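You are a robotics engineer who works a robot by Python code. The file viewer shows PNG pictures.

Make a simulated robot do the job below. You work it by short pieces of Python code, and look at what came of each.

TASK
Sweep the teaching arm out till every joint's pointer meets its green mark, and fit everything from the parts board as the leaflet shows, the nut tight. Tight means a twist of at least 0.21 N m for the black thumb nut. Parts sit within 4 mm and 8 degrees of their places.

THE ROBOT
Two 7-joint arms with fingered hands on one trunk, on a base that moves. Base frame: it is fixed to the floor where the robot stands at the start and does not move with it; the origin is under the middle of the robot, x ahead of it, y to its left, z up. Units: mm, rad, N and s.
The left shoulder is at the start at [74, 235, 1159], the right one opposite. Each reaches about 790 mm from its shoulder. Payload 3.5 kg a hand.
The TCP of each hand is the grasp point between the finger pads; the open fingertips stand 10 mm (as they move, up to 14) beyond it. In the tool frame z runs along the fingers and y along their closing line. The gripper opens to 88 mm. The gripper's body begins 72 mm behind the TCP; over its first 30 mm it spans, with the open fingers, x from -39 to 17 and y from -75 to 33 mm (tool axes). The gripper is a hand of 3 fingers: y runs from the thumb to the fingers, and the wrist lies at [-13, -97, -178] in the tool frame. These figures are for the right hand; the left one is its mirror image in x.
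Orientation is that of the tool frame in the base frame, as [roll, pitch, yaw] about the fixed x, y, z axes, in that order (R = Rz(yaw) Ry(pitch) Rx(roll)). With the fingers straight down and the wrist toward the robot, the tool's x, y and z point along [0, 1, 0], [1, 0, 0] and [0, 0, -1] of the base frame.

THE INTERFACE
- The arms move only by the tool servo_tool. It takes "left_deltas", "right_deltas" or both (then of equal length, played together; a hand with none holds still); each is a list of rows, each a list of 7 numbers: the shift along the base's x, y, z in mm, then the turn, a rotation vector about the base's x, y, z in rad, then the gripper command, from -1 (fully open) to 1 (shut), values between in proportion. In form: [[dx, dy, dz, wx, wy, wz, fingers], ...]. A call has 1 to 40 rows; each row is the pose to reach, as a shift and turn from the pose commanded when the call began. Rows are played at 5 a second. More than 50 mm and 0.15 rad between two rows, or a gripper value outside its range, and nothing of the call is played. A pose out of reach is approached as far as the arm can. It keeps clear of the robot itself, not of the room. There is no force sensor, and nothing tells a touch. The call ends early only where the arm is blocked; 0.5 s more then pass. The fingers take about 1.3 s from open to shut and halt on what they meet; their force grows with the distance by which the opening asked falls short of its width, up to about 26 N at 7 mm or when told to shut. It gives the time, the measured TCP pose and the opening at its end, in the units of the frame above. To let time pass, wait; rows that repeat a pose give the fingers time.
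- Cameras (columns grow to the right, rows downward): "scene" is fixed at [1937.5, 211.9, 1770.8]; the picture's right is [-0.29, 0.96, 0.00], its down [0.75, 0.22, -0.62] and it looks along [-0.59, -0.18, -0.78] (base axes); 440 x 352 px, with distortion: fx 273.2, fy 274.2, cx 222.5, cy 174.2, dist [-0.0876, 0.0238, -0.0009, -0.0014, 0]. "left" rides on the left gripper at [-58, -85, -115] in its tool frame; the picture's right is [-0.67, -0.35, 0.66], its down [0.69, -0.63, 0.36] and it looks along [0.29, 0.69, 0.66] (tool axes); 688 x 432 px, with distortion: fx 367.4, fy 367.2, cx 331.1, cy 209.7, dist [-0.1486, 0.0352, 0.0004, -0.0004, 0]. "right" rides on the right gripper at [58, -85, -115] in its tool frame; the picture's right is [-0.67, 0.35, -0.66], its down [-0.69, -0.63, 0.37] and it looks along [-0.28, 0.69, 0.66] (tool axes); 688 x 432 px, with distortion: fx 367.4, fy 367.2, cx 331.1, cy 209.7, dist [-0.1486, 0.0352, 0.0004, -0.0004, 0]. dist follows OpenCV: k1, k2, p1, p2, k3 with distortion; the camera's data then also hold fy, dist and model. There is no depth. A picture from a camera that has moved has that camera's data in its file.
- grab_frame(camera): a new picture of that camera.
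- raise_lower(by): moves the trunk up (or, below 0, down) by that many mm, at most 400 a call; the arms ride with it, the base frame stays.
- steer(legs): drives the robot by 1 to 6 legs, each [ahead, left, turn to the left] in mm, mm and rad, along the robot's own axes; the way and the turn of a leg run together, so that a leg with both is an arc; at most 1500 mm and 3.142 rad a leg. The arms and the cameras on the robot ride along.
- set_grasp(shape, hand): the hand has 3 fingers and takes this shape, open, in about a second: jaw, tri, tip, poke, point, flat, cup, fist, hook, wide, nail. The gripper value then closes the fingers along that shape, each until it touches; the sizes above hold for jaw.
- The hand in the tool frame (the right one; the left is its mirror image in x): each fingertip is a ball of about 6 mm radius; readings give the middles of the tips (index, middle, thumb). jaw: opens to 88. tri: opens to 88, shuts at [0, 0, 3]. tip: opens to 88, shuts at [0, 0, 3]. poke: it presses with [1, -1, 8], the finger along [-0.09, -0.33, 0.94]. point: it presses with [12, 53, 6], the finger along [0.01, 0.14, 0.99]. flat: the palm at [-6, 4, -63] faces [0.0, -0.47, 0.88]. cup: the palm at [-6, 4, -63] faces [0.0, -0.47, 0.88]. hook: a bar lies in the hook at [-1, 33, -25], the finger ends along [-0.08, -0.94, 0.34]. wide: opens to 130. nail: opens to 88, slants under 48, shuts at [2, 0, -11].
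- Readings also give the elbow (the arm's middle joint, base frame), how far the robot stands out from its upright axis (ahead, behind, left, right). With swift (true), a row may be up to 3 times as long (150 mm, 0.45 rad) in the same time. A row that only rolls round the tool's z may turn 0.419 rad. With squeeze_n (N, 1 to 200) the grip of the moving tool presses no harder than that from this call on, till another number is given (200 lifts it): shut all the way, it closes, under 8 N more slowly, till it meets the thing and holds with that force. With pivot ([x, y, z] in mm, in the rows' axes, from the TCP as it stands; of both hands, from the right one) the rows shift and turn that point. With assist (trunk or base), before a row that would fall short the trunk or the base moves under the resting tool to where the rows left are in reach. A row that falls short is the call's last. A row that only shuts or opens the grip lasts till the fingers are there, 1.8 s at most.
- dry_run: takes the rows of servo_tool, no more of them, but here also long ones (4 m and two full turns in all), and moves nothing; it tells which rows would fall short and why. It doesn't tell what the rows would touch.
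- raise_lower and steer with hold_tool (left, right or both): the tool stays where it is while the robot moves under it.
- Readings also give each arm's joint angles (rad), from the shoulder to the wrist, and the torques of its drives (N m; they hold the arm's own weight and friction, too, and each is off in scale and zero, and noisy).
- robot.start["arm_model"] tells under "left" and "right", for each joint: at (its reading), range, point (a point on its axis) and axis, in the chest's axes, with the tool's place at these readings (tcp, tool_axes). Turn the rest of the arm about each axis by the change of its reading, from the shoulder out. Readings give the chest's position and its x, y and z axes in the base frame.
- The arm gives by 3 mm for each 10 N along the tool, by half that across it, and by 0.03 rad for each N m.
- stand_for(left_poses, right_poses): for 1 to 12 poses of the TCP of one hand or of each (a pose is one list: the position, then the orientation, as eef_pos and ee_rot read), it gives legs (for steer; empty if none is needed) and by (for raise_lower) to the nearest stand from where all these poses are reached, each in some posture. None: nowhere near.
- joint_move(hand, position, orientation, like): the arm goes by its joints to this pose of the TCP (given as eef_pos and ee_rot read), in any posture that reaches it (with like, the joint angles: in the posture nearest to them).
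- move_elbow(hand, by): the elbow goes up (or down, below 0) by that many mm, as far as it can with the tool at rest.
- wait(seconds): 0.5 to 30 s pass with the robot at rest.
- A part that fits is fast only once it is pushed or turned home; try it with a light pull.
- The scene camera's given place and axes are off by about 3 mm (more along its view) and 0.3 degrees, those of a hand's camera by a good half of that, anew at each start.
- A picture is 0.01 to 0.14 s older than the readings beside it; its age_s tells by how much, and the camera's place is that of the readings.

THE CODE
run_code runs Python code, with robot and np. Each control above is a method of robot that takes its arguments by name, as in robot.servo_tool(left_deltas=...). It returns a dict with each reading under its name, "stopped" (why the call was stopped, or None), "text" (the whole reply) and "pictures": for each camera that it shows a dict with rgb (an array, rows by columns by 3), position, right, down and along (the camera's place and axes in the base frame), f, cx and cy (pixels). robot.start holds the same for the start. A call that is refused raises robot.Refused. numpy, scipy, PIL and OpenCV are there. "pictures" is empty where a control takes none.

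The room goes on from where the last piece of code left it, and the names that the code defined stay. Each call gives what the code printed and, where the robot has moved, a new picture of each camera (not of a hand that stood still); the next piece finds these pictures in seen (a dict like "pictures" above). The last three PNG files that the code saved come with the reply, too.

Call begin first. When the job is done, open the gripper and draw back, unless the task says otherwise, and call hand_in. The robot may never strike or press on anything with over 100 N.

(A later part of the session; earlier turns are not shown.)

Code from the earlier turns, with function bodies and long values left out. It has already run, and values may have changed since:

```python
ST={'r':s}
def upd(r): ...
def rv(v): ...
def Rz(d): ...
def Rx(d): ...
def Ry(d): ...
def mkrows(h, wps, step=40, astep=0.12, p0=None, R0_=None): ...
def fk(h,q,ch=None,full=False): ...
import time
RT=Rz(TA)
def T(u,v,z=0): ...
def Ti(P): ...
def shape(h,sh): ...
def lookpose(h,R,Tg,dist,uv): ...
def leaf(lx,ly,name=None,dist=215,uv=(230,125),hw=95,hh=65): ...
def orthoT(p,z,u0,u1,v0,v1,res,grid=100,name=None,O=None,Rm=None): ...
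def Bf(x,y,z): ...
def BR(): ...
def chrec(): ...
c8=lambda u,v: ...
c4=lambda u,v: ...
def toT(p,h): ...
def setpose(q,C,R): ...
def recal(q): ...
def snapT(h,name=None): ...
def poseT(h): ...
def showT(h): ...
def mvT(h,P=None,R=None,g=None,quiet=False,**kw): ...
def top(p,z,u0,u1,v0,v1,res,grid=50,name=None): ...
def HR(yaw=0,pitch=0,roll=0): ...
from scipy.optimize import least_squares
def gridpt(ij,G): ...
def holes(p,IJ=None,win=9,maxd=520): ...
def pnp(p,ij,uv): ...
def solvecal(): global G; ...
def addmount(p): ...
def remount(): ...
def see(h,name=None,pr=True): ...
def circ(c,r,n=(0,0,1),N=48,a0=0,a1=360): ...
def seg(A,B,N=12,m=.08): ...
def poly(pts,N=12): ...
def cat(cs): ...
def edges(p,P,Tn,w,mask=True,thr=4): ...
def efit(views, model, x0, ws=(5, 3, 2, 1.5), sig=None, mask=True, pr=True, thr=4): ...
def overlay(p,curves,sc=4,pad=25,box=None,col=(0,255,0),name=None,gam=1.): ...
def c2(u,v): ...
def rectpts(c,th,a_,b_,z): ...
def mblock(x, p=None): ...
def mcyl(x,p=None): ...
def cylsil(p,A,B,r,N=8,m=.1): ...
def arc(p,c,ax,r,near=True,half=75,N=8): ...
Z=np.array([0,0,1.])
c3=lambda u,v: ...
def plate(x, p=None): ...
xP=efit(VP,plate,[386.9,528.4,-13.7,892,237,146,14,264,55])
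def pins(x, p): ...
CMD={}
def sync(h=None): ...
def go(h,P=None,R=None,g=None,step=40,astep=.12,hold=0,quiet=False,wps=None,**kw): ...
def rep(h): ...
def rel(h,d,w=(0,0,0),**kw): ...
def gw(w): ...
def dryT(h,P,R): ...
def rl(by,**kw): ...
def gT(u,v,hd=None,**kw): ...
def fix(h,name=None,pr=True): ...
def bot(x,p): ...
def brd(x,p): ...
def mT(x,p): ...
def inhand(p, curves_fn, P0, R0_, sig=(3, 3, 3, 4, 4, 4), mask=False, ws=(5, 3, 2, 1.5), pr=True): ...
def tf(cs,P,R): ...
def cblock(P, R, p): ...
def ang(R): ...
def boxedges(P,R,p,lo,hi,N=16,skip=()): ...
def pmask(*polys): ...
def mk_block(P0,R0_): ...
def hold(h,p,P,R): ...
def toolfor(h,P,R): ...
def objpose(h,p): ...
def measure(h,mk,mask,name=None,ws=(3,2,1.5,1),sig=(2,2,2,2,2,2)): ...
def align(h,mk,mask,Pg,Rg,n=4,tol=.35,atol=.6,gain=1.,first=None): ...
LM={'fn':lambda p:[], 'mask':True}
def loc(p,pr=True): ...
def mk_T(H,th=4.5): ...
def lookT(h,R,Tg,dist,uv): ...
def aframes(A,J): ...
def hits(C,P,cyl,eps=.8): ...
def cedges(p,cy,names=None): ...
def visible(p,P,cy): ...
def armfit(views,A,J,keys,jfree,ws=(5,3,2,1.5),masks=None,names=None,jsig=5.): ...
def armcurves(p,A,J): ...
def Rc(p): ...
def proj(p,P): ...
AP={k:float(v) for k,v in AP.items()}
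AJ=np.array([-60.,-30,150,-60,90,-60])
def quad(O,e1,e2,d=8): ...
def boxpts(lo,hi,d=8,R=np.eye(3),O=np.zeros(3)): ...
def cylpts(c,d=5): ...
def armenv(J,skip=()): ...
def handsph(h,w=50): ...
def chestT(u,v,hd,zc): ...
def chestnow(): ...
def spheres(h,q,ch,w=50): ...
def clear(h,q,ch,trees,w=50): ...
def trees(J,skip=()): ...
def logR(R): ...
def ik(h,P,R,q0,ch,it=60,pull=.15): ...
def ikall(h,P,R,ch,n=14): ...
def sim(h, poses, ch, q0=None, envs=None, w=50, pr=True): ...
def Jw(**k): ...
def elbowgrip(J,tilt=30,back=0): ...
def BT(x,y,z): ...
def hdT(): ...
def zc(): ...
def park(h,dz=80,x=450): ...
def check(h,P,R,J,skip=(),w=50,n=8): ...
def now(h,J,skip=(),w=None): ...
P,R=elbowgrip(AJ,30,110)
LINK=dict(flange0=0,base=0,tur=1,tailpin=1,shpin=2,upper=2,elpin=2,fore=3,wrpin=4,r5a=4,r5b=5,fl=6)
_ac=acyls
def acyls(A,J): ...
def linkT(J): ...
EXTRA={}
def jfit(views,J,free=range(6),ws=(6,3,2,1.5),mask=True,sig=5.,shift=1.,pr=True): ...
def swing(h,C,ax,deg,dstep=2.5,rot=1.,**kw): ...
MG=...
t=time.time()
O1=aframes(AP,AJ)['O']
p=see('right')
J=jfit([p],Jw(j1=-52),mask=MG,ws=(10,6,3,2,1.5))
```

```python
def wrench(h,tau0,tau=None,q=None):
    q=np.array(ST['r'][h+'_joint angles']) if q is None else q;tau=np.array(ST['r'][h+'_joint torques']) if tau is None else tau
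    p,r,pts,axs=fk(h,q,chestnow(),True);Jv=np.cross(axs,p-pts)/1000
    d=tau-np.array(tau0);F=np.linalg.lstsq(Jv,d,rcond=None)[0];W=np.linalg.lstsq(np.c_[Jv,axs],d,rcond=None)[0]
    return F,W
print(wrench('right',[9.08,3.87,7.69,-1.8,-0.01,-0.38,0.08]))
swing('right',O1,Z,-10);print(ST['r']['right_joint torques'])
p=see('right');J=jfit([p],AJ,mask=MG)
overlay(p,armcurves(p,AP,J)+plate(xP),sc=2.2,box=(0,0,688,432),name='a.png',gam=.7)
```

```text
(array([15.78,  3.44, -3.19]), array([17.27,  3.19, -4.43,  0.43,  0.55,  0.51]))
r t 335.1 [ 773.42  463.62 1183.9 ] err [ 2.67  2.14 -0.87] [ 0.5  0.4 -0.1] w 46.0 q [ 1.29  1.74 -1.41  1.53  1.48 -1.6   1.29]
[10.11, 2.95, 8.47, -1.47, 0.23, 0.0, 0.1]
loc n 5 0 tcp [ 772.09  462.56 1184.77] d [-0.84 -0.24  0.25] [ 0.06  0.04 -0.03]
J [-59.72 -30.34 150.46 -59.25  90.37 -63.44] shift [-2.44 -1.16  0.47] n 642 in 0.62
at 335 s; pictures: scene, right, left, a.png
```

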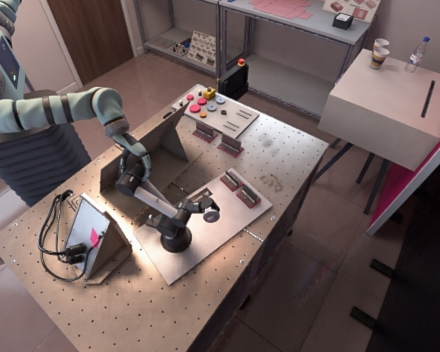

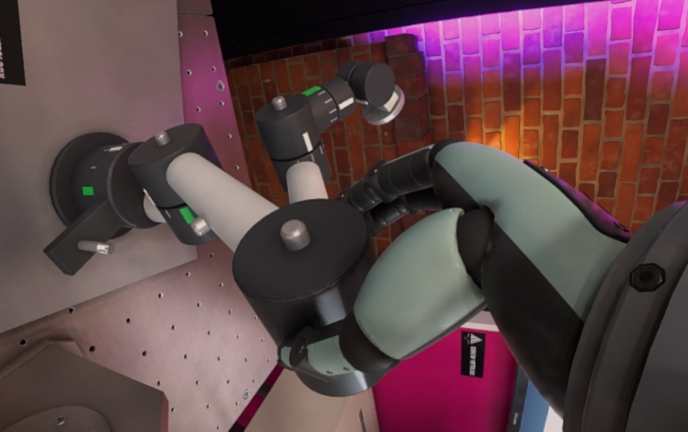

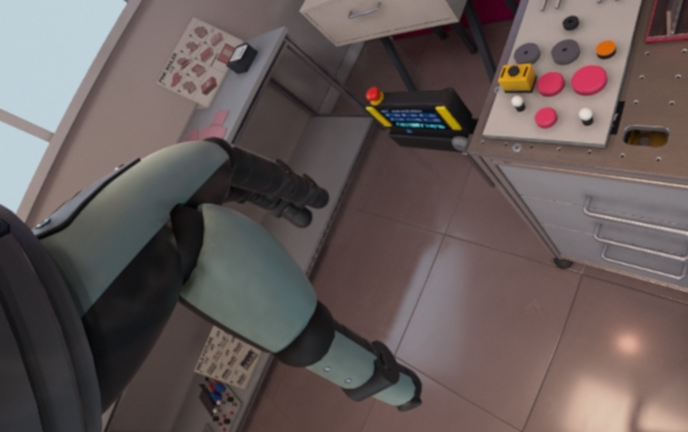

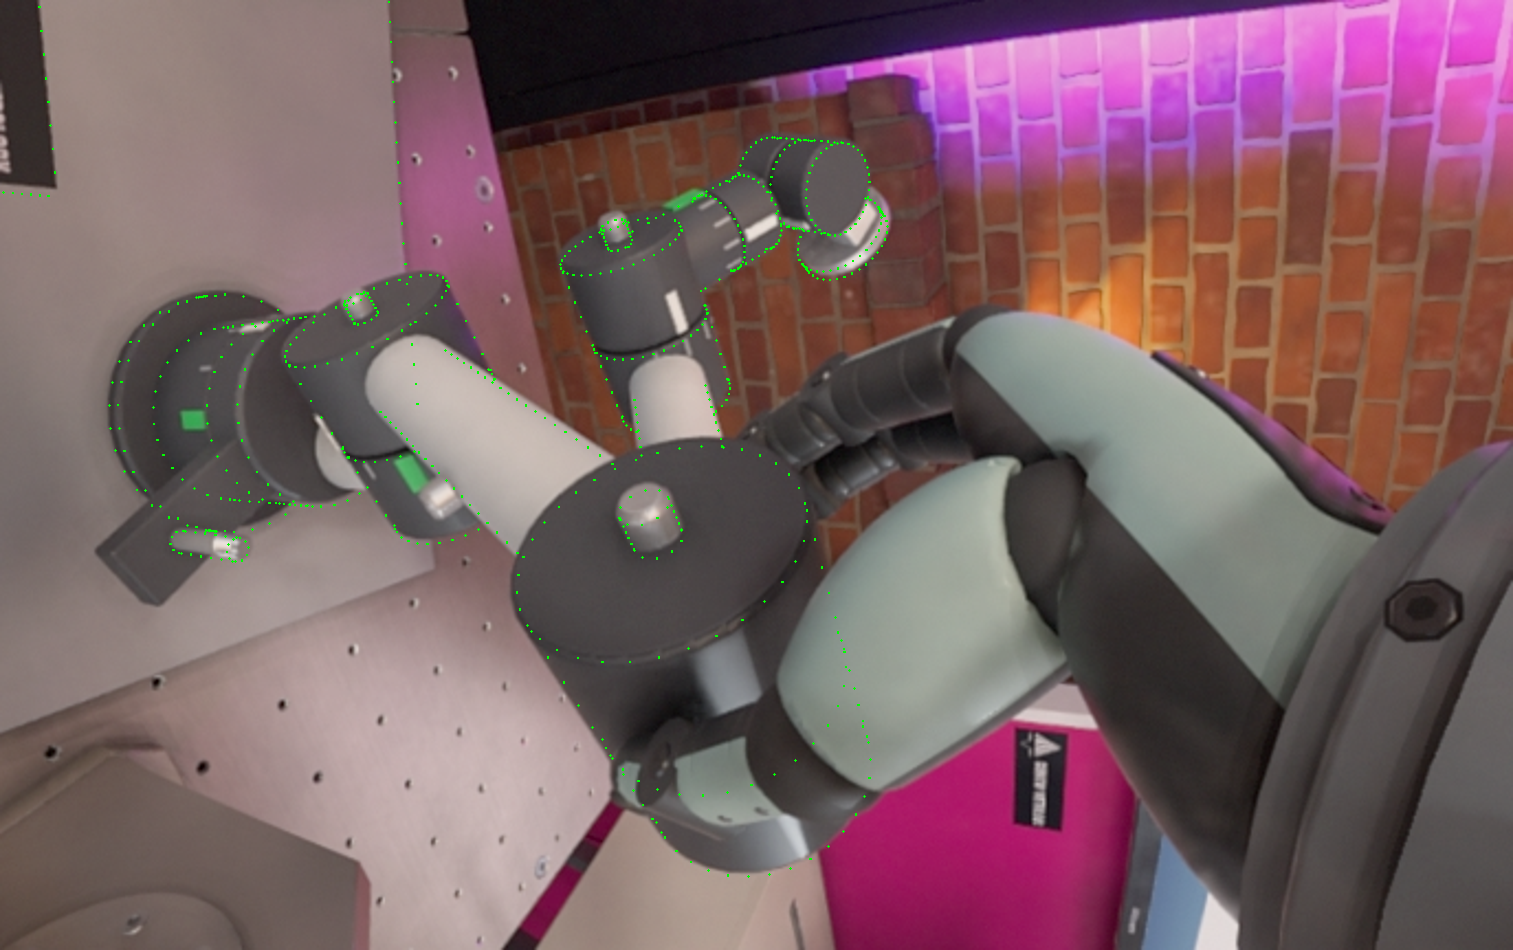

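```python
go('right',g=-1,hold=4);sync('right');go('right',*elbowgrip(AJ,30,110),step=20)
def pushJ1(j1,gap=0,yaw0=45):
    F=aframes(AP,Jw(j1=j1));R1=F['R1'];C=F['E']+R1@np.array([13,-40-gap,10.])
    R=HR(yaw0+(76-yaw0)*(j1+60)/60,-60);return C-R@np.array([1,-1,8.]),R
Js=[Jw(j1=j) for j in(-60,-60,-40,-20,0)]
poses=[pushJ1(-60,50)]+[pushJ1(J[0]) for J in Js[1:]]
sim('right',poses,chestnow(),np.array(ST['r']['right_joint angles']),[trees(J,('el-','elpin')) for J in Js],w=0)
check('right',*poses[0],AJ,w=0);print(dryT('right',*poses[0]),poses[0][0])
```

```text
r t 343.0 [ 770.87  461.28 1184.8 ] err [ 0.12 -0.2   0.03] [0.3 0.3 0.1] w 81.9 q [ 1.29  1.73 -1.41  1.52  1.49 -1.6   1.28]
r t 344.7 [ 717.14  447.38 1279.4 ] err [-1.9   0.32  0.41] [-0.2 -0.3 -0.3] w 81.9 q [ 1.51  1.6  -1.34  1.39  1.65 -1.94  1.29]
FAIL@0 m 0.02 [ 1.86  0.94 -2.55  1.4   1.99 -2.32  2.98] [ 1.86  0.94 -2.55  1.4   1.99 -2.32  2.98] {'fing': (42, 'leaf', 0), 'hand': (7, 'leaf', 0), 'fore': (65, 'leaf', 0), 'upper': (258, 'leaf', 0)}
FAIL@6 m 0.02 [ 1.31  1.59 -1.06  1.4   1.62 -2.02  1.29] [ 1.91  1.1  -2.55  1.5   1.82 -2.28  2.98] {'fing': (36, 'arm', 5), 'hand': (30, 'leaf', 6), 'fore': (67, 'leaf', 6), 'upper': (171, 'leaf', 5)}
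every row is in reach [ 704.94  425.26 1197.73]
at 345 s; pictures: scene, right
```

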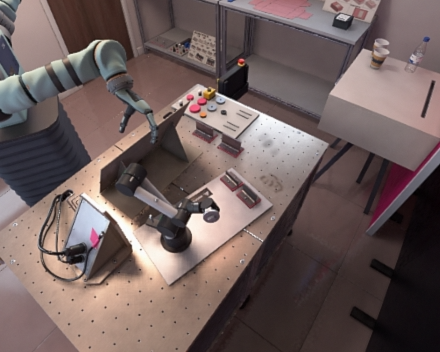

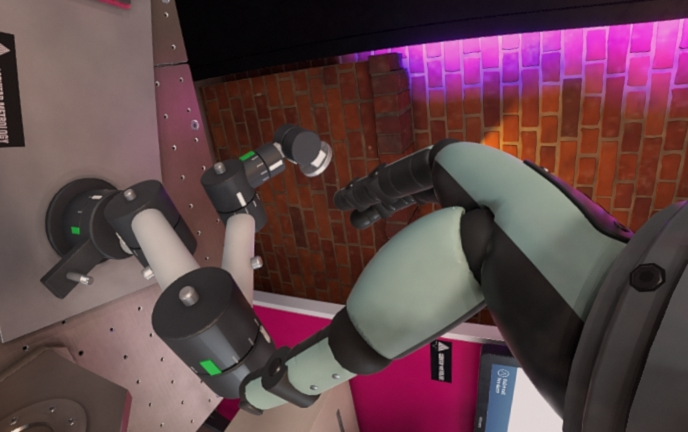

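```python
FD=np.array([-.09,-.33,.94])
def pushJ1(j1,Rr,gap=0):
    F=aframes(AP,Jw(j1=j1));R1=F['R1'];C=F['E']+R1@np.array([12,-40-gap,11.])
    R=R1@Rr;return C-R@np.array([1,-1,8.]),R
Js=[Jw(j1=j) for j in(-60,-60,-40,-20,0)];envs=[trees(J,('el-','elpin')) for J in Js]
q0=np.array(ST['r']['right_joint angles'])
for spin in (0,-30,-55):
  for tilt in (50,60):
    for side in (0,20):
        Rr=Rz(side)@Rx(tilt)@HR(180+spin);fd=Rr@FD
        print(spin,tilt,side,'angle',np.degrees(np.arccos(fd[1])).round(),end=' ')
        sim('right',[pushJ1(-60,Rr,40)]+[pushJ1(J[0],Rr) for J in Js[1:]],chestnow(),q0,envs,w=0)
```

```text
0 50 0 angle 39.0 ok m 0.35 [ 1.17  1.44 -1.14  1.47  1.47 -2.22  1.46] [ 0.56  2.22 -1.21  1.68  0.62 -0.06  0.53] {'fing': (9, 'arm', 1), 'hand': (60, 'leaf', 1), 'fore': (128, 'leaf', 1), 'upper': (178, 'leaf', 0)}
0 50 20 angle 32.0 ok m 0.33 [ 1.04  1.62 -1.07  1.73  1.26 -1.82  1.15] [ 0.55  2.19 -1.31  1.49  0.42  0.51  0.25] {'fing': (11, 'arm', 1), 'hand': (66, 'leaf', 1), 'fore': (132, 'leaf', 1), 'upper': (216, 'leaf', 0)}
0 60 0 angle 31.0 ok m 0.36 [ 1.18  1.37 -1.2   1.43  1.44 -2.35  1.48] [ 0.67  2.21 -1.34  1.79 -0.15 -0.31  1.28] {'fing': (8, 'arm', 1), 'hand': (37, 'leaf', 1), 'fore': (103, 'leaf', 1), 'upper': (164, 'leaf', 0)}
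0 60 20 angle 23.0 ok m 0.26 [ 1.03  1.56 -1.1   1.74  1.17 -1.97  1.18] [ 1.83  2.3  -2.18  1.58 -0.54  0.31  0.82] {'fing': (10, 'arm', 1), 'hand': (46, 'leaf', 1), 'fore': (111, 'leaf', 1), 'upper': (198, 'leaf', 0)}
-30 50 0 angle 48.0 ok m 0.28 [ 1.28  1.33 -1.39  1.38  1.61 -2.58  2.21] [ 0.49  2.21 -1.21  1.83 -0.06 -0.6   1.92] {'fing': (9, 'arm', 1), 'hand': (35, 'leaf', 2), 'fore': (90, 'leaf', 1), 'upper': (168, 'leaf', 0)}
-30 50 20 angle 43.0 ok m 0.10 [ 1.04  1.51 -1.13  1.71  1.21 -2.23  1.86] [ 0.8   2.2  -1.57  1.67 -1.38 -0.44  2.91] {'fing': (11, 'arm', 1), 'hand': (35, 'leaf', 1), 'fore': (100, 'leaf', 1), 'upper': (185, 'leaf', 0)}
-30 60 0 angle 40.0 ok m 0.18 [ 1.31  1.27 -1.51  1.33  1.62 -2.69  2.25] [ 0.35  2.18 -1.15  1.87 -0.13 -0.89  2.07] {'fing': (9, 'arm', 1), 'hand': (8, 'leaf', 2), 'fore': (61, 'leaf', 1), 'upper': (162, 'leaf', 0)}
-30 60 20 angle 33.0 ok m 0.27 [ 1.01  1.45 -1.15  1.69  1.13 -2.37  1.88] [ 0.42  2.19 -1.36  1.72 -0.98 -0.81  2.73] {'fing': (11, 'arm', 1), 'hand': (10, 'leaf', 1), 'fore': (76, 'leaf', 1), 'upper': (167, 'leaf', 0)}
-55 50 0 angle 55.0 ok m 0.22 [ 1.6   1.16 -2.02  1.16  1.98 -2.62  2.76] [ 0.42  2.14 -1.13  1.89  0.23 -1.05  2.25] {'fing': (11, 'arm', 1), 'hand': (26, 'leaf', 3), 'fore': (62, 'leaf', 1), 'upper': (194, 'leaf', 1)}
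-55 50 20 angle 51.0 ok m 0.20 [ 1.13  1.39 -1.27  1.58  1.45 -2.67  2.56] [ 0.57  2.19 -1.42  1.79 -0.58 -0.75  2.72] {'fing': (12, 'arm', 1), 'hand': (27, 'leaf', 0), 'fore': (73, 'leaf', 1), 'upper': (162, 'leaf', 0)}
-55 60 0 angle 45.0 ok m 0.18 [ 1.6   1.06 -2.16  1.1   2.02 -2.67  2.78] [ 0.34  2.08 -1.1   1.9   0.15 -1.32  2.38] {'fing': (11, 'arm', 1), 'hand': (-1, 'leaf', 3), 'fore': (29, 'leaf', 1), 'upper': (188, 'brk', 2)}
-55 60 20 angle 41.0 ok m 0.02 [ 1.12  1.34 -1.34  1.55  1.47 -2.84  2.67] [ 0.37  2.14 -1.32  1.8  -0.5  -1.09  2.81] {'fing': (12, 'arm', 1), 'hand': (0, 'leaf', 0), 'fore': (46, 'leaf', 1), 'upper': (150, 'leaf', 0)}
at 345 s; pictures: none, as the robot has not moved
```

```python
def pj(j1,gap=0): return pushJ1(j1,Rz(20-40*(j1+60)/60)@Rx(55)@HR(180),gap)
sim('right',[pj(-60,40)]+[pj(J[0]) for J in Js[1:]],chestnow(),q0,envs,w=0)
shape('right','poke');r=upd(robot.wait(seconds=.5));print(r['right_fingertips'])
go('right',*pj(-60,50));go('right',*pj(-60,8),step=15);p=fix('right')
tau0=ST['r']['right_joint torques'];print(tau0,ST['r']['right_fingertips']);now('right',AJ,w=0)
```

```text
ok m 0.43 [ 1.04  1.59 -1.09  1.73  1.21 -1.9   1.16] [ 0.5   2.14 -1.03  1.78  0.77 -0.71  0.84] {'fing': (6, 'arm', 4), 'hand': (52, 'leaf', 3), 'fore': (119, 'leaf', 3), 'upper': (207, 'leaf', 0)}
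[[1.0, 4.0, 4.3], [-7.2, -2.8, -34.7], [9.8, 1.9, -31.4]] 0.0 None
[[2.0, 0.6, 1.5], [-8.7, -3.1, -40.1], [5.5, -1.7, -33.8]]
r t 350.9 [ 704.29  429.77 1197.8 ] err [ 1.21  1.03 -1.47] [-0.1 -0.4  0.1] w 0.0 q [ 1.32  1.59 -1.45  1.72  1.24 -1.83  1.21]
r t 352.0 [ 744.54  441.18 1197.9 ] err [ 1.15  0.64 -1.37] [-0.2 -0.3  0. ] w 0.0 q [ 1.28  1.7  -1.44  1.76  1.19 -1.73  1.15]
loc n 1 0 tcp [ 743.72  442.44 1199.23] d [-0.63 -0.22 -0.63] [-0.05  0.1   0.01]
[9.06, 4.22, 7.93, -2.14, -0.29, -0.54, 0.08] [[2.0, 0.6, 1.5], [-8.7, -3.1, -40.1], [5.5, -1.7, -33.8]]
{'fing': (3, 'arm'), 'hand': (55, 'leaf'), 'fore': (120, 'leaf'), 'upper': (242, 'brk')}
at 352 s; pictures: scene, right
```

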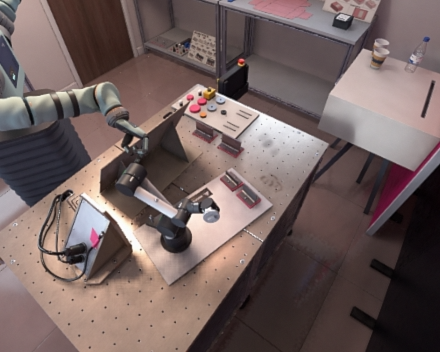

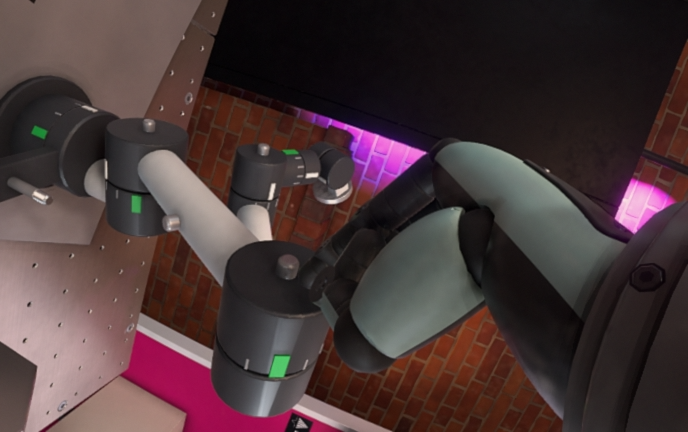

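```python
MP=pmask([(688,195),(630,215),(500,140),(435,133),(340,215),(298,270),(305,305),(335,330),(345,372),(400,365),(485,305),(560,432),(688,432)])
J=AJ.copy()
for j in (-60,-56,-52,-49,-46,-43):
    go('right',*pj(j),step=4);F,W=wrench('right',tau0);print('   cmd',j,'F',F,np.linalg.norm(F).round(1),ST['r']['right_fingertips'][0])
    p=see('right',pr=False);J=jfit([p],J,free=[0],mask=MP,ws=(8,4,2,1.5),sig=8,shift=2)
    if np.linalg.norm(F)>38 or J[0]>-52: break
overlay(p,armcurves(p,AP,J)+plate(xP),sc=2.2,box=(0,0,688,432),name='a.png',gam=.7)
```

```text
r t 354.8 [ 751.2   440.79 1197.8 ] err [ 0.13 -2.   -1.47] [ 0.1 -0.  -0. ] w 0.0 q [ 1.27  1.72 -1.45  1.78  1.18 -1.71  1.16]
   cmd -60 F [ 0.18  0.46 -0.47] 0.7 [1.6, 1.4, 2.1]
J [-59.51 -30.   150.   -60.    90.   -60.  ] shift [-0.91  0.41 -2.04] n 589 in 0.56
r t 356.7 [ 751.79  439.52 1199.7 ] err [-7.32 -2.85  0.43] [ 0.   0.1 -0.1] w 0.0 q [ 1.27  1.75 -1.44  1.81  1.17 -1.68  1.14]
   cmd -56 F [9.64 2.78 1.48] 10.1 [2.2, 2.8, 3.6]
J [-59.54 -30.   150.   -60.    90.   -60.  ] shift [-1.22  0.52 -1.75] n 597 in 0.55
r t 358.6 [ 758.96  436.32 1199.8 ] err [-8.18 -6.17  0.53] [ 0.1 -0.   0.1] w 0.0 q [ 1.25  1.79 -1.44  1.85  1.14 -1.64  1.12]
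   cmd -52 F [14.1   6.07 -1.29] 15.4 [1.5, 3.5, 4.1]
J [-56.74 -30.   150.   -60.    90.   -60.  ] shift [-0.1   1.67 -3.25] n 598 in 0.55
r t 360.4 [ 767.8   438.67 1199.5 ] err [-5.35 -4.29  0.23] [ 0.   0.1 -0.2] w 0.0 q [ 1.24  1.82 -1.45  1.86  1.12 -1.6   1.1 ]
   cmd -49 F [ 9.48  5.43 -2.69] 11.3 [1.8, -3.5, 1.4]
J [-52.97 -30.   150.   -60.    90.   -60.  ] shift [-0.93  0.9  -2.01] n 494 in 0.48
r t 362.2 [ 773.02  436.99 1199.5 ] err [-6.11 -6.75  0.23] [ 0.2 -0.2 -0.1] w 0.0 q [ 1.24  1.84 -1.45  1.88  1.1  -1.57  1.08]
   cmd -46 F [ 9.05  9.19 -0.8 ] 12.9 [1.7, -0.4, 2.2]
J [-49.96 -30.   150.   -60.    90.   -60.  ] shift [-1.   1.7 -2.7] n 598 in 0.66
at 362 s; pictures: scene, right, a.png
```

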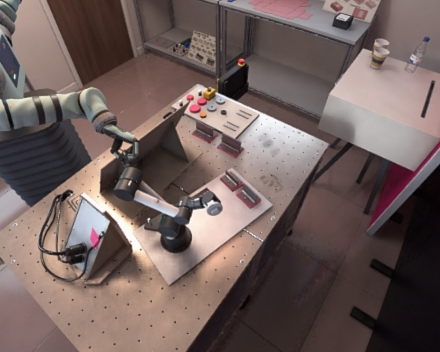

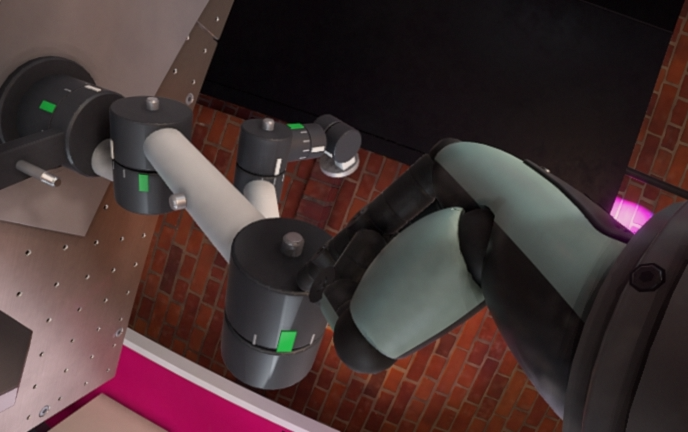

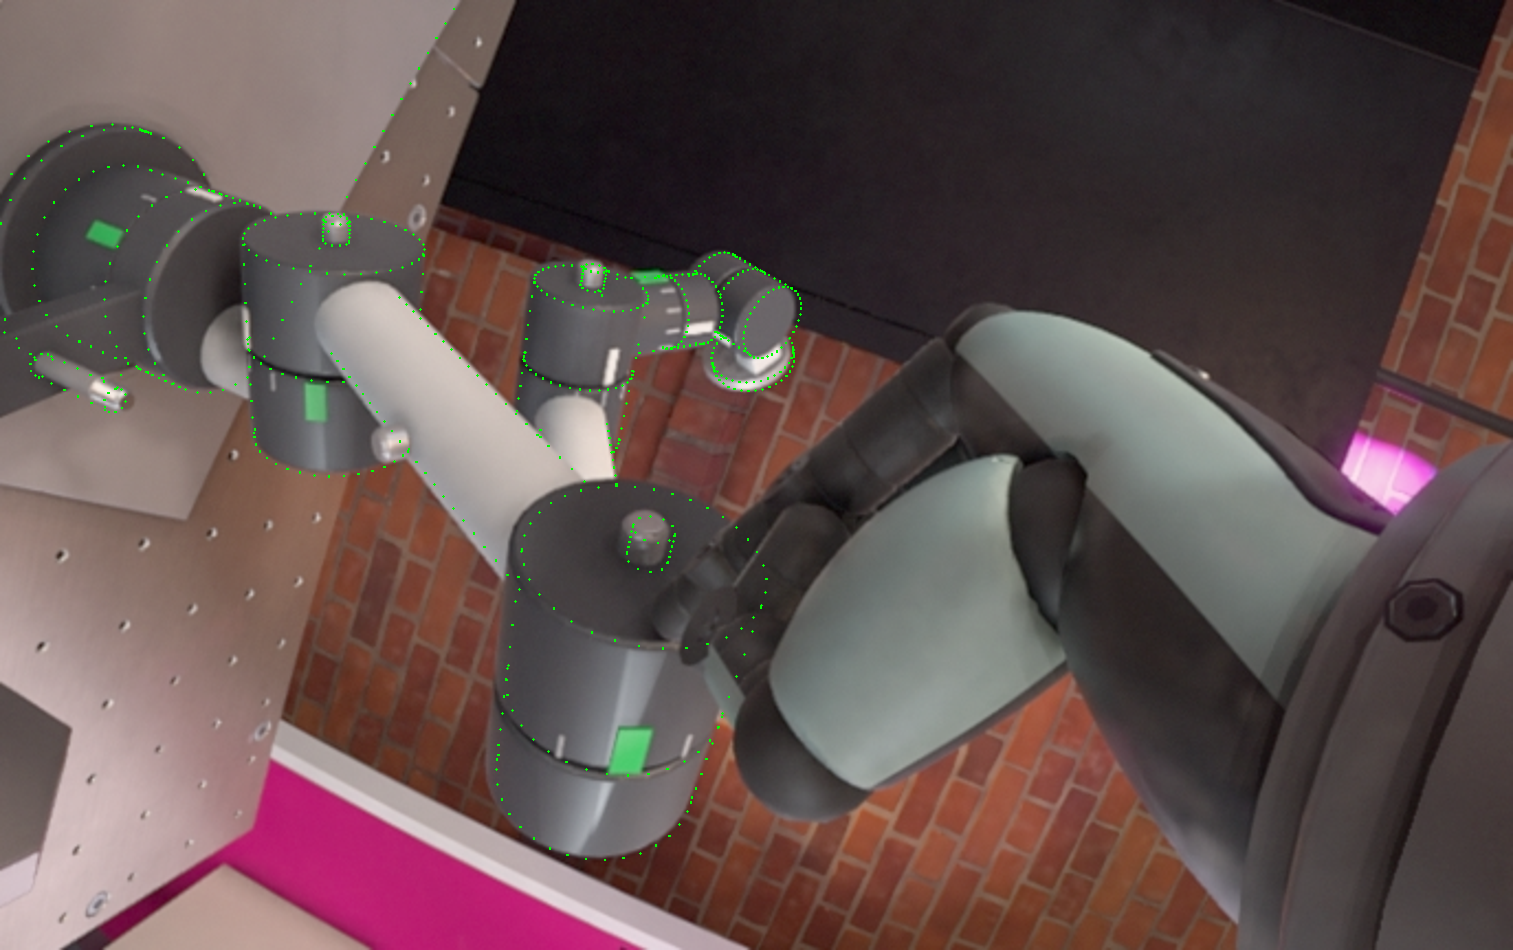

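```python
def pushJ1(j1,Rr,gap=0):
    F=aframes(AP,Jw(j1=j1));R1=F['R1'];C=F['E']+R1@np.array([8,-40-gap,11.5])
    R=R1@Rr;return C-R@np.array([1,-1,8.]),R
last=-46
for j in (-38,-30,-22,-15):
    go('right',wps=[pj(x)+(None,) for x in np.linspace(last,j,4)[1:]],step=6);F,W=wrench('right',tau0);print('   cmd',j,'F',F,np.linalg.norm(F).round(1),ST['r']['right_fingertips'][0])
    J[0]+=j-last;last=j
    p=see('right',pr=False);J=jfit([p],J,free=[0],mask=MP,ws=(10,6,4,2,1.5),sig=8,shift=2)
    if np.linalg.norm(F)>38 or abs(J[0]-j)>10: break
overlay(p,armcurves(p,AP,J)+plate(xP),sc=2.2,box=(0,0,688,432),name='a.png',gam=.7)
```

```text
r t 365.4 [ 786.45  441.9  1201.  ] err [-5.82 -8.54  1.23] [-0.1  0.2  0.2] w 0.0 q [ 1.21  1.9  -1.45  1.89  1.04 -1.44  1.01]
   cmd -38 F [ 7.98 16.41 -5.28] 19.0 [2.4, -2.0, 1.8]
J [-42.13 -30.   150.   -60.    90.   -60.  ] shift [-1.34  1.95 -2.74] n 620 in 0.62
r t 367.5 [ 804.91  448.49 1199.4 ] err [-1.91 -7.28 -0.37] [ 0.2  0.2 -0.1] w 0.0 q [ 1.19  1.96 -1.47  1.9   0.98 -1.32  0.96]
   cmd -30 F [ 4.91 12.34 -5.78] 14.5 [0.6, 2.4, 2.1]
J [-32.18 -30.   150.   -60.    90.   -60.  ] shift [-1.44  1.72 -2.28] n 605 in 0.61
r t 369.5 [ 811.59  457.18 1199.7 ] err [-8.87 -5.87 -0.07] [0.2 0.1 0.1] w 0.0 q [ 1.17  2.   -1.48  1.9   0.93 -1.19  0.9 ]
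   cmd -22 F [15.21 13.53 -2.41] 20.5 [0.2, 2.5, 3.1]
J [-26.74 -30.   150.   -60.    90.   -60.  ] shift [-1.11  1.41 -2.08] n 607 in 0.56
r t 371.3 [ 831.01  463.48 1201.2 ] err [-0.44 -7.43  1.43] [ 0.4 -0.  -0. ] w 0.0 q [ 1.15  2.04 -1.49  1.88  0.88 -1.07  0.83]
   cmd -15 F [ 4.76  9.87 -5.92] 12.5 [3.6, -10.6, -4.4]
J [-23.48 -30.   150.   -60.    90.   -60.  ] shift [-1.55  1.47 -2.15] n 593 in 0.56
at 371 s; pictures: scene, right, a.png
```

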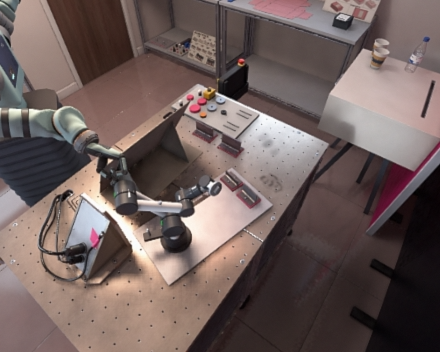

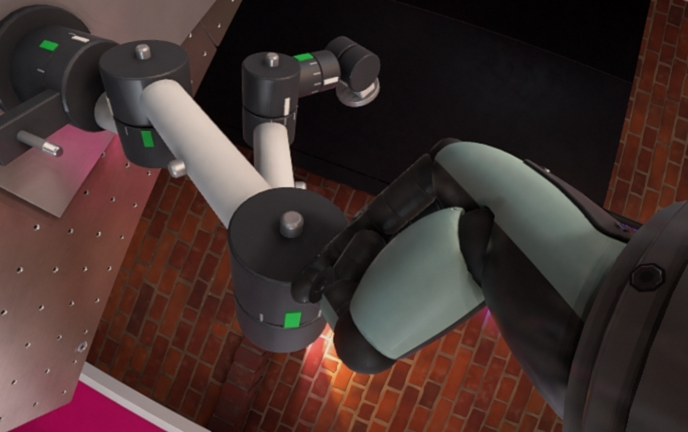

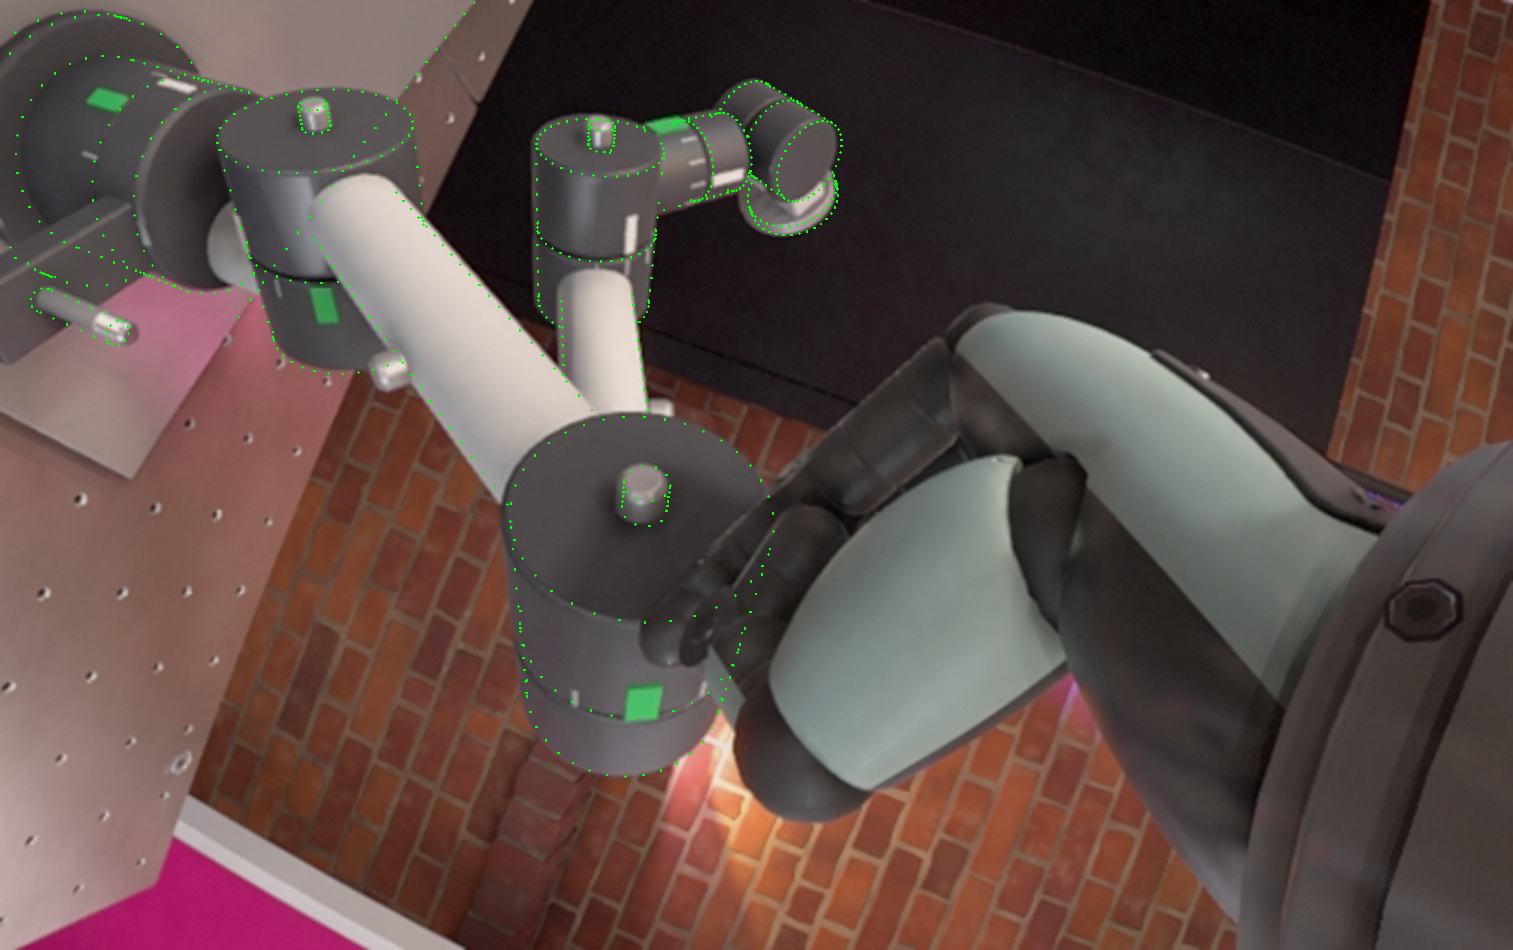

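```python
rel('right',-aframes(AP,J)['R1'][:,1]*35,step=10)
def pj(j1,gap=0): return pushJ1(j1,Rz(14-10*(j1+23)/23)@Rx(52)@HR(180),gap)
Js=[Jw(j1=j) for j in(-23,-23,-10,3)]
sim('right',[pj(-23,20)]+[pj(J_[0]) for J_ in Js[1:]],chestnow(),np.array(ST['r']['right_joint angles']),[trees(J_,('el-','elpin')) for J_ in Js],w=0)
go('right',*pj(-23,22));p=fix('right');J=jfit([p],J,free=[0],mask=MP,sig=8,shift=2);print(ST['r']['right_fingertips'])
tau0=ST['r']['right_joint torques']
```

```text
r t 374.6 [ 808.86  440.78 1199.5 ] err [-1.46 -2.23 -0.27] [ 0.3 -0.1 -0. ] w 0.0 q [ 1.15  2.03 -1.46  1.98  0.91 -1.21  0.92]
ok m 0.34 [ 0.75  2.18 -1.19  1.95  0.76 -0.63  0.72] [ 0.74  2.19 -1.37  1.63  0.29  0.06  0.67] {'fing': (8, 'arm', 3), 'hand': (68, 'leaf', 1), 'fore': (132, 'leaf', 0), 'upper': (302, 'brk', 0)}
r t 376.0 [ 806.19  441.92 1198.4 ] err [-1.07 -1.44 -1.68] [0.2 0.1 0.1] w 0.0 q [ 1.17  2.15 -1.52  1.97  0.81 -0.73  0.61]
loc n 0 0 tcp [ 805.68  441.89 1199.03] d [0. 0. 0.] [0. 0. 0.]
J [-23.64 -30.   150.   -60.    90.   -60.  ] shift [-0.2   0.73 -1.97] n 630 in 0.53
[[3.4, -2.1, 2.2], [-8.7, -3.1, -40.1], [5.1, -2.7, -33.8]]
at 376 s; pictures: scene, right, left
```

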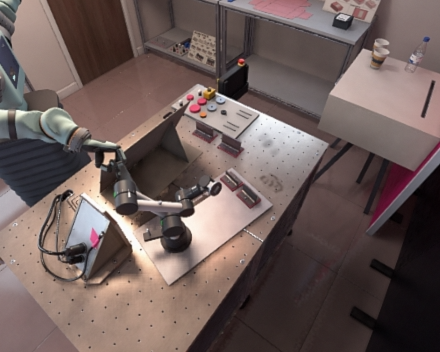

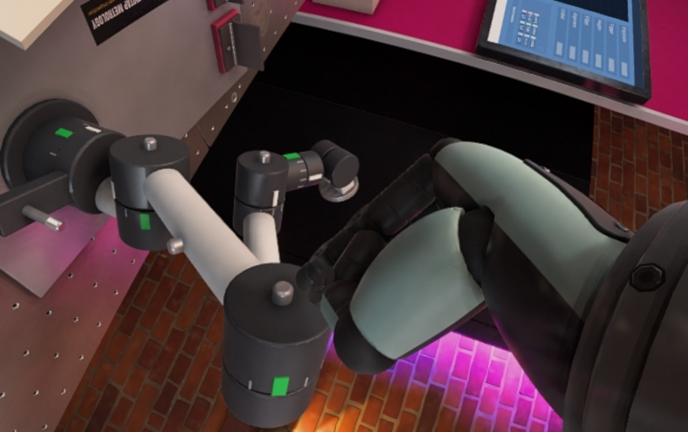

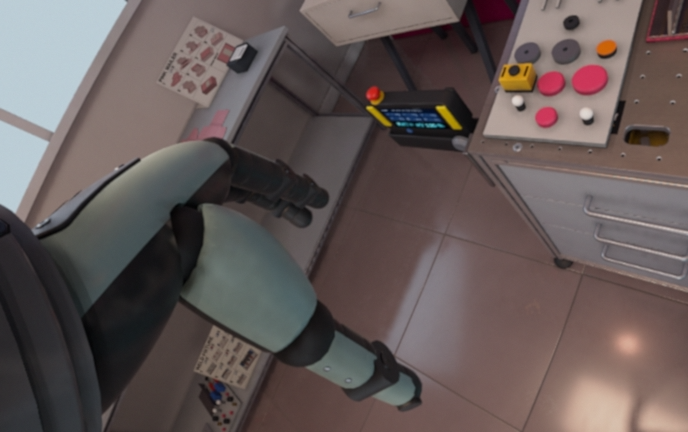

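```python
def pj(j1,gap=0): return pushJ1(j1,Rz(14-16*(j1+23)/23)@Rx(52)@HR(180),gap)
go('right',*pj(-23.5,0),step=6);last=-23.5
for j in (-15,-7,-2):
    go('right',wps=[pj(x)+(None,) for x in np.linspace(last,j,4)[1:]],step=6);F,W=wrench('right',tau0);print('   cmd',j,'F',F,np.linalg.norm(F).round(1),ST['r']['right_fingertips'][0])
    J[0]=j-3.5;last=j
    p=see('right',pr=False);J=jfit([p],J,free=[0],mask=MP,ws=(10,6,4,2,1.5),sig=8,shift=2)
    if np.linalg.norm(F)>38 or abs(J[0]-j)>8: break
overlay(p,armcurves(p,AP,J)+plate(xP),sc=2.2,box=(0,0,688,432),name='a.png',gam=.7)
```

```text
r t 379.3 [ 821.12  459.67 1199.2 ] err [ 1.55 -0.83 -0.88] [0.1 0.1 0.1] w 0.0 q [ 1.15  2.15 -1.52  1.89  0.83 -0.64  0.54]
r t 380.4 [ 829.98  463.95 1200.8 ] err [-3.08 -6.01  0.72] [-0.1 -0.1  0.2] w 0.0 q [ 1.12  2.18 -1.53  1.85  0.83 -0.51  0.44]
   cmd -15 F [ 5.44 13.88  1.18] 15.0 [1.7, 0.8, 3.5]
J [-18.31 -30.   150.   -60.    90.   -60.  ] shift [-2.36  1.56 -1.69] n 604 in 0.59
r t 382.5 [ 841.09  474.51 1201.  ] err [-3.26 -6.07  0.92] [-0.2 -0.2 -0.1] w 0.0 q [ 1.07  2.19 -1.53  1.8   0.86 -0.39  0.32]
   cmd -7 F [ 6.85 10.88  3.33] 13.3 [2.2, 0.0, 3.2]
J [-10.06 -30.   150.   -60.    90.   -60.  ] shift [-2.05  1.76 -1.8 ] n 608 in 0.57
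r t 384.6 [ 849.81  484.6  1201.9 ] err [-0.8  -3.35  1.82] [0.  0.4 0. ] w 0.0 q [ 1.03  2.18 -1.52  1.74  0.89 -0.29  0.24]
   cmd -2 F [4.51 6.11 0.36] 7.6 [2.3, -1.2, 1.6]
J [ -2.94 -30.   150.   -60.    90.   -60.  ] shift [-2.13  1.16 -1.74] n 615 in 0.56
at 385 s; pictures: scene, right, a.png
```

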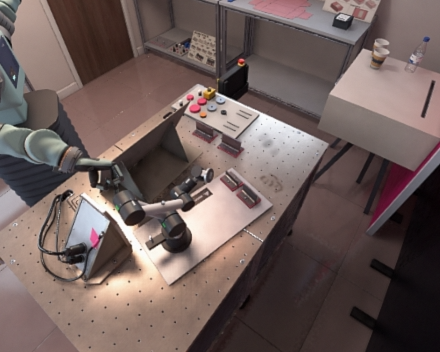

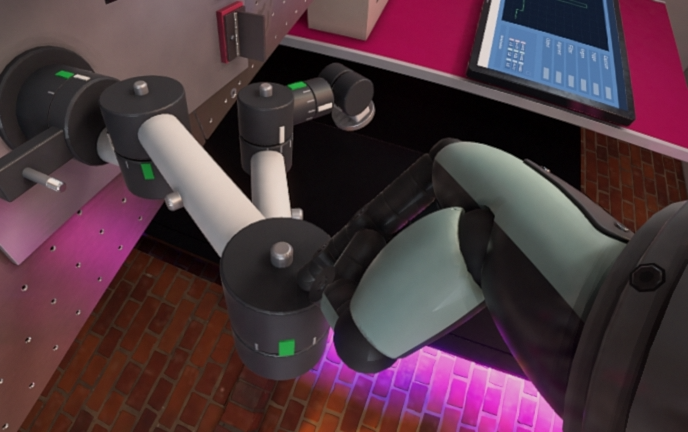

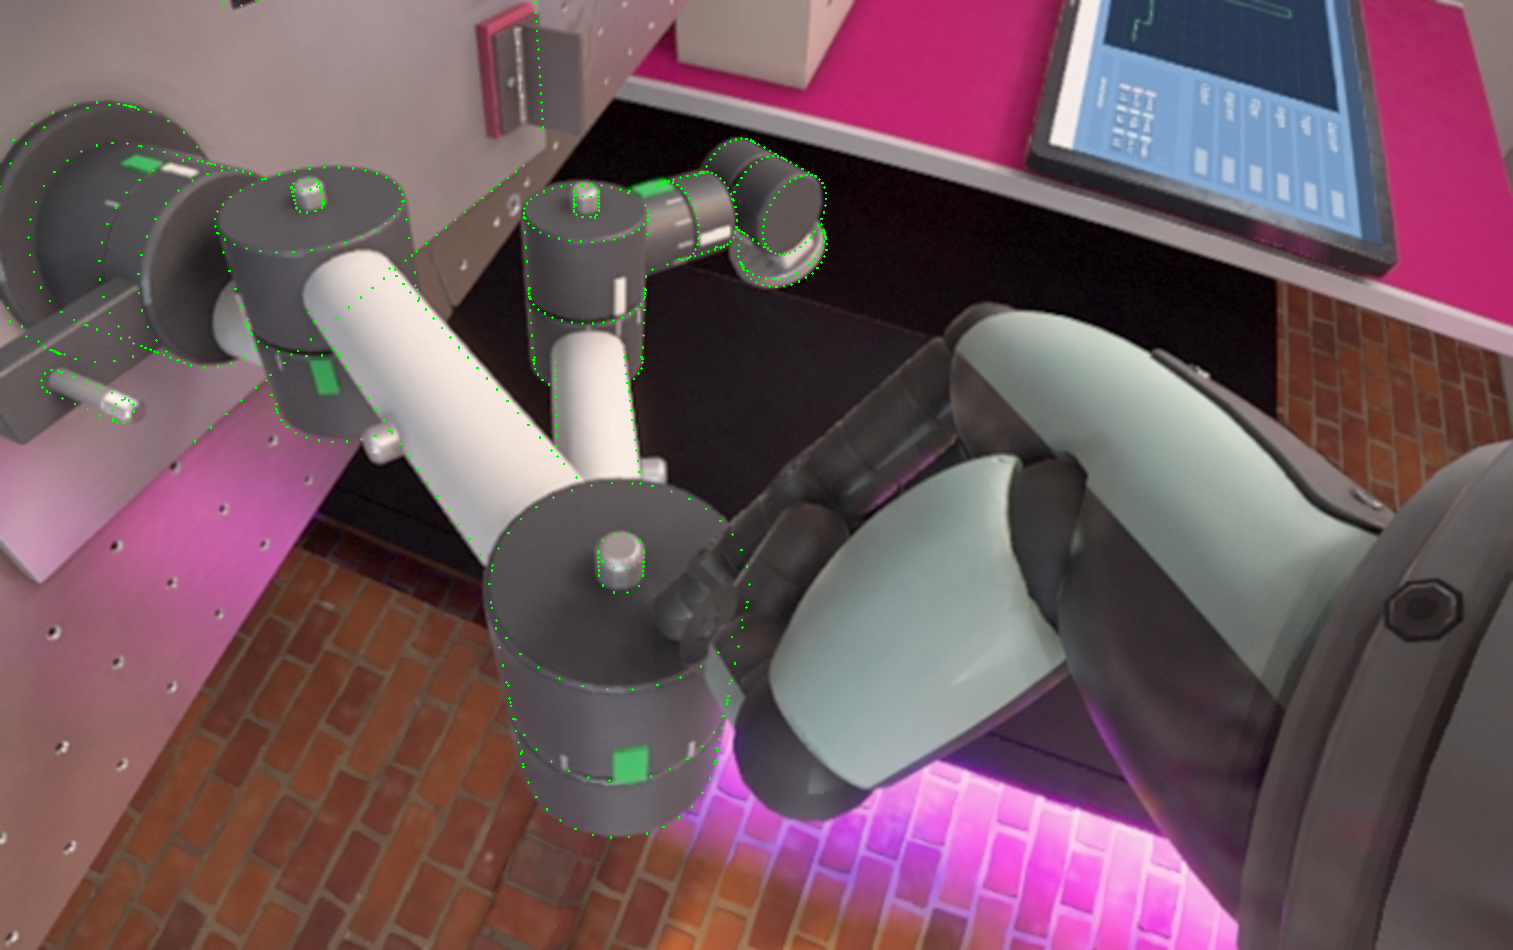

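```python
go('right',*pj(1.3),step=3);F,W=wrench('right',tau0);print(F)
go('right',*pj(0,35),step=10);p=fix('right','j1');J=jfit([p],Jw(j1=0),free=[0,1,2,3],mask=MP,sig=5,shift=2)
overlay(p,armcurves(p,AP,J)+plate(xP),sc=2.2,box=(0,0,688,432),name='a.png',gam=.7)
```

```text
r t 387.6 [ 852.47  488.05 1202.6 ] err [-1.9  -5.06  2.52] [-0.   0.   0.1] w 0.0 q [ 0.98  2.18 -1.49  1.71  0.94 -0.23  0.16]
[3.8  9.86 2.02]
r t 388.9 [ 845.66  458.28 1199.7 ] err [ 1.01  1.24 -0.38] [-0.1 -0.1 -0.2] w 0.0 q [ 1.18  2.24 -1.62  1.88  0.82 -0.39  0.32]
loc n 3 0 tcp [ 844.28  457.58 1201.26] d [-0.85  0.18  0.43] [0.05 0.08 0.05]
J [ -0.49 -30.53 150.74 -59.38  90.   -60.  ] shift [-1.01 -1.2   1.1 ] n 705 in 0.54
at 389 s; pictures: scene, right, a.png
```

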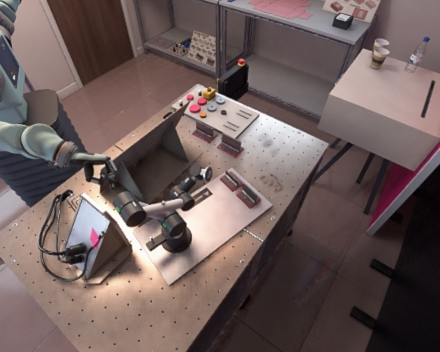

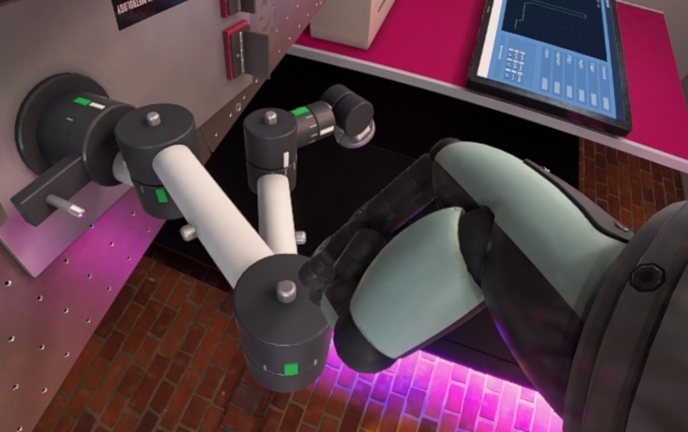

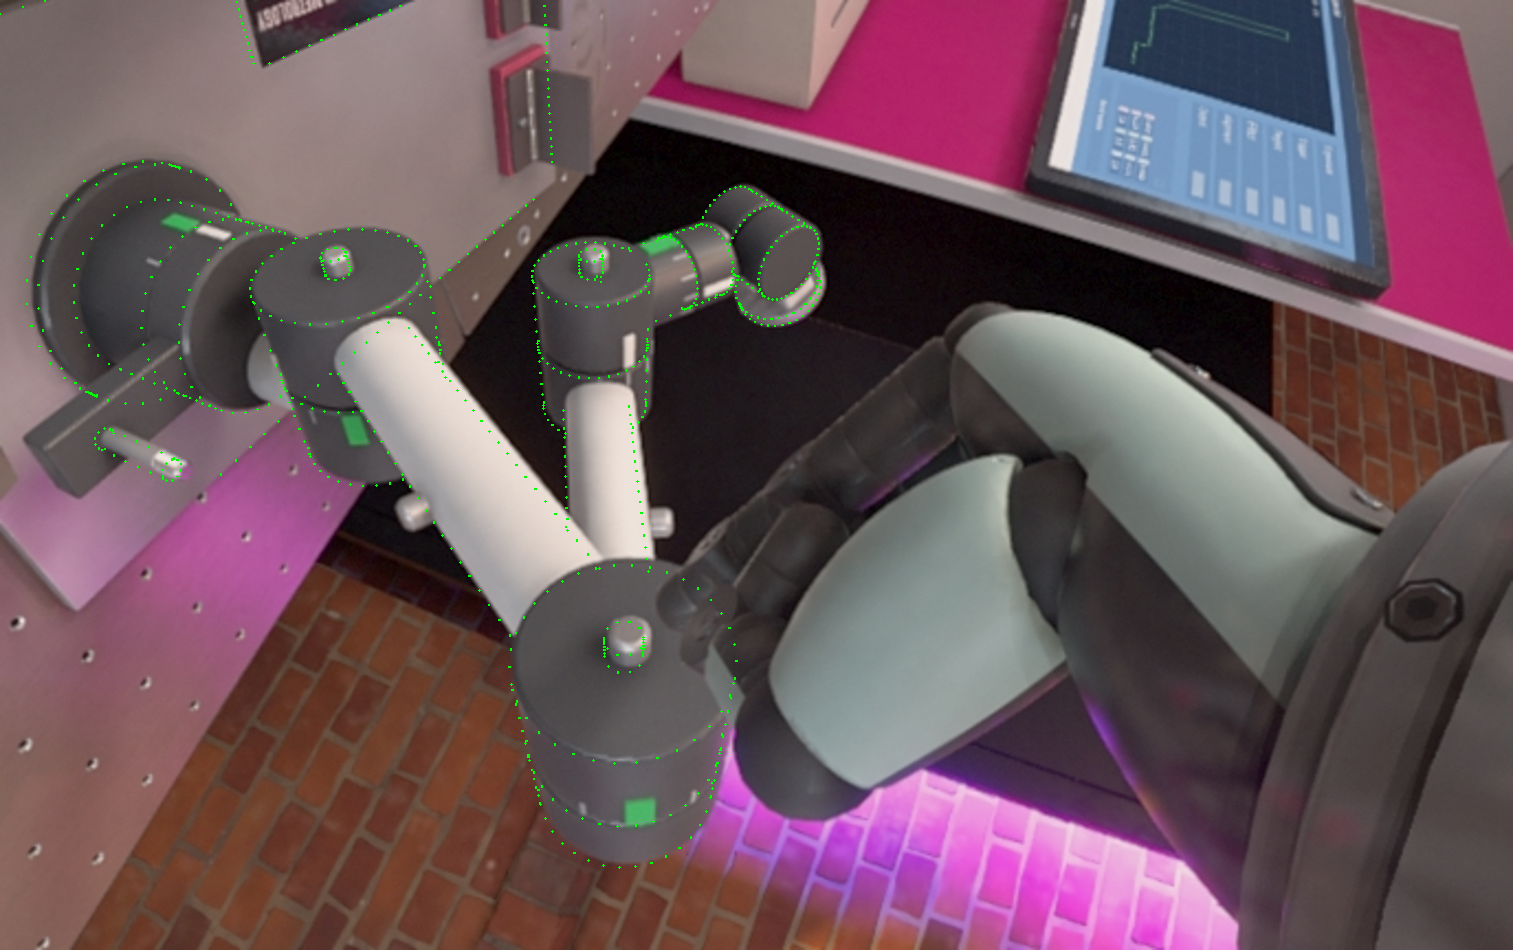

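```python
AJ[0]=0
rel('right',(0,-20,70));shape('right','jaw')
def eg(j2,tilt=35,back=0,k=.75):
    F=aframes(AP,Jw(j2=j2));R=F['R1']@Ry(-j2*k+5)@Rx(tilt)@HR(180);return F['E']-F['R1'][:,1]*20-R[:,2]*(back+0),R
Js=[Jw(j2=j) for j in(-30,-30,-15,0,15,33)];envs=[trees(J_,('el-',)) for J_ in Js]
for tilt in (25,35,45):
    sim('right',[eg(-30,tilt,80)]+[eg(J_[1],tilt) for J_ in Js[1:]],chestnow(),np.array(ST['r']['right_joint angles']),envs,w=56)
    print(robot.dry_run(right_deltas=mkrows('right',[(T(*P),RT@R,None) for P,R in [eg(-30,tilt,80)]+[eg(J_[1],tilt) for J_ in Js[1:]]],50,.15,T(*CMD['right'][0]),RT@CMD['right'][1])[0])['text'].split('\n')[0])
```

```text
r t 391.7 [ 844.79  432.33 1271.  ] err [ 0.51 -5.25 -0.26] [-0.  -0.1 -0.1] w 0.0 q [ 0.98  2.38 -1.3   1.94  1.27 -0.44  0.01]
[[3.9, 44.6, 3.8], [-9.0, 44.2, 3.9], [1.7, -46.7, 2.6]] 78.2 None
FAIL@2 m 0.02 [ 2.25  2.42 -2.15  1.37  2.52 -0.85 -1.07] [ 2.13  1.94 -2.55  1.11  2.84 -0.64 -1.42] {'fing': (-4, 'arm', 2), 'hand': (33, 'arm', 2), 'fore': (136, 'arm', 1), 'upper': (158, 'brk', 1)}
right hand would fall short: row 14, 15 (row 14: the arm is stretched; short by 4.0 mm and 0.017 rad; no clear posture reaches the last pose from here; it does with the base 100.0 mm ahead and 0.0 to the left; it does with the tool turned by [0.401, -0.279, 0.175] rad about the base axes; with assist the robot looks for a place from which the rows are in reach)
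FAIL@4 m 0.02 [ 0.5   2.33 -1.39  1.63  1.06  0.67  0.18] [-1.13  2.55  0.07  0.7   0.11  0.69  1.44] {'fing': (6, 'arm', 1), 'hand': (39, 'arm', 1), 'fore': (138, 'arm', 1), 'upper': (268, 'leaf', 4)}
every row is in reach
ok m 0.14 [ 1.61  2.42 -2.    1.8   1.01  0.1  -0.01] [ 1.14  1.28 -0.94  0.74  1.49 -1.14 -0.57] {'fing': (7, 'arm', 1), 'hand': (34, 'arm', 1), 'fore': (125, 'leaf', 5), 'upper': (149, 'leaf', 5)}
every row is in reach
at 393 s; pictures: scene, right
```

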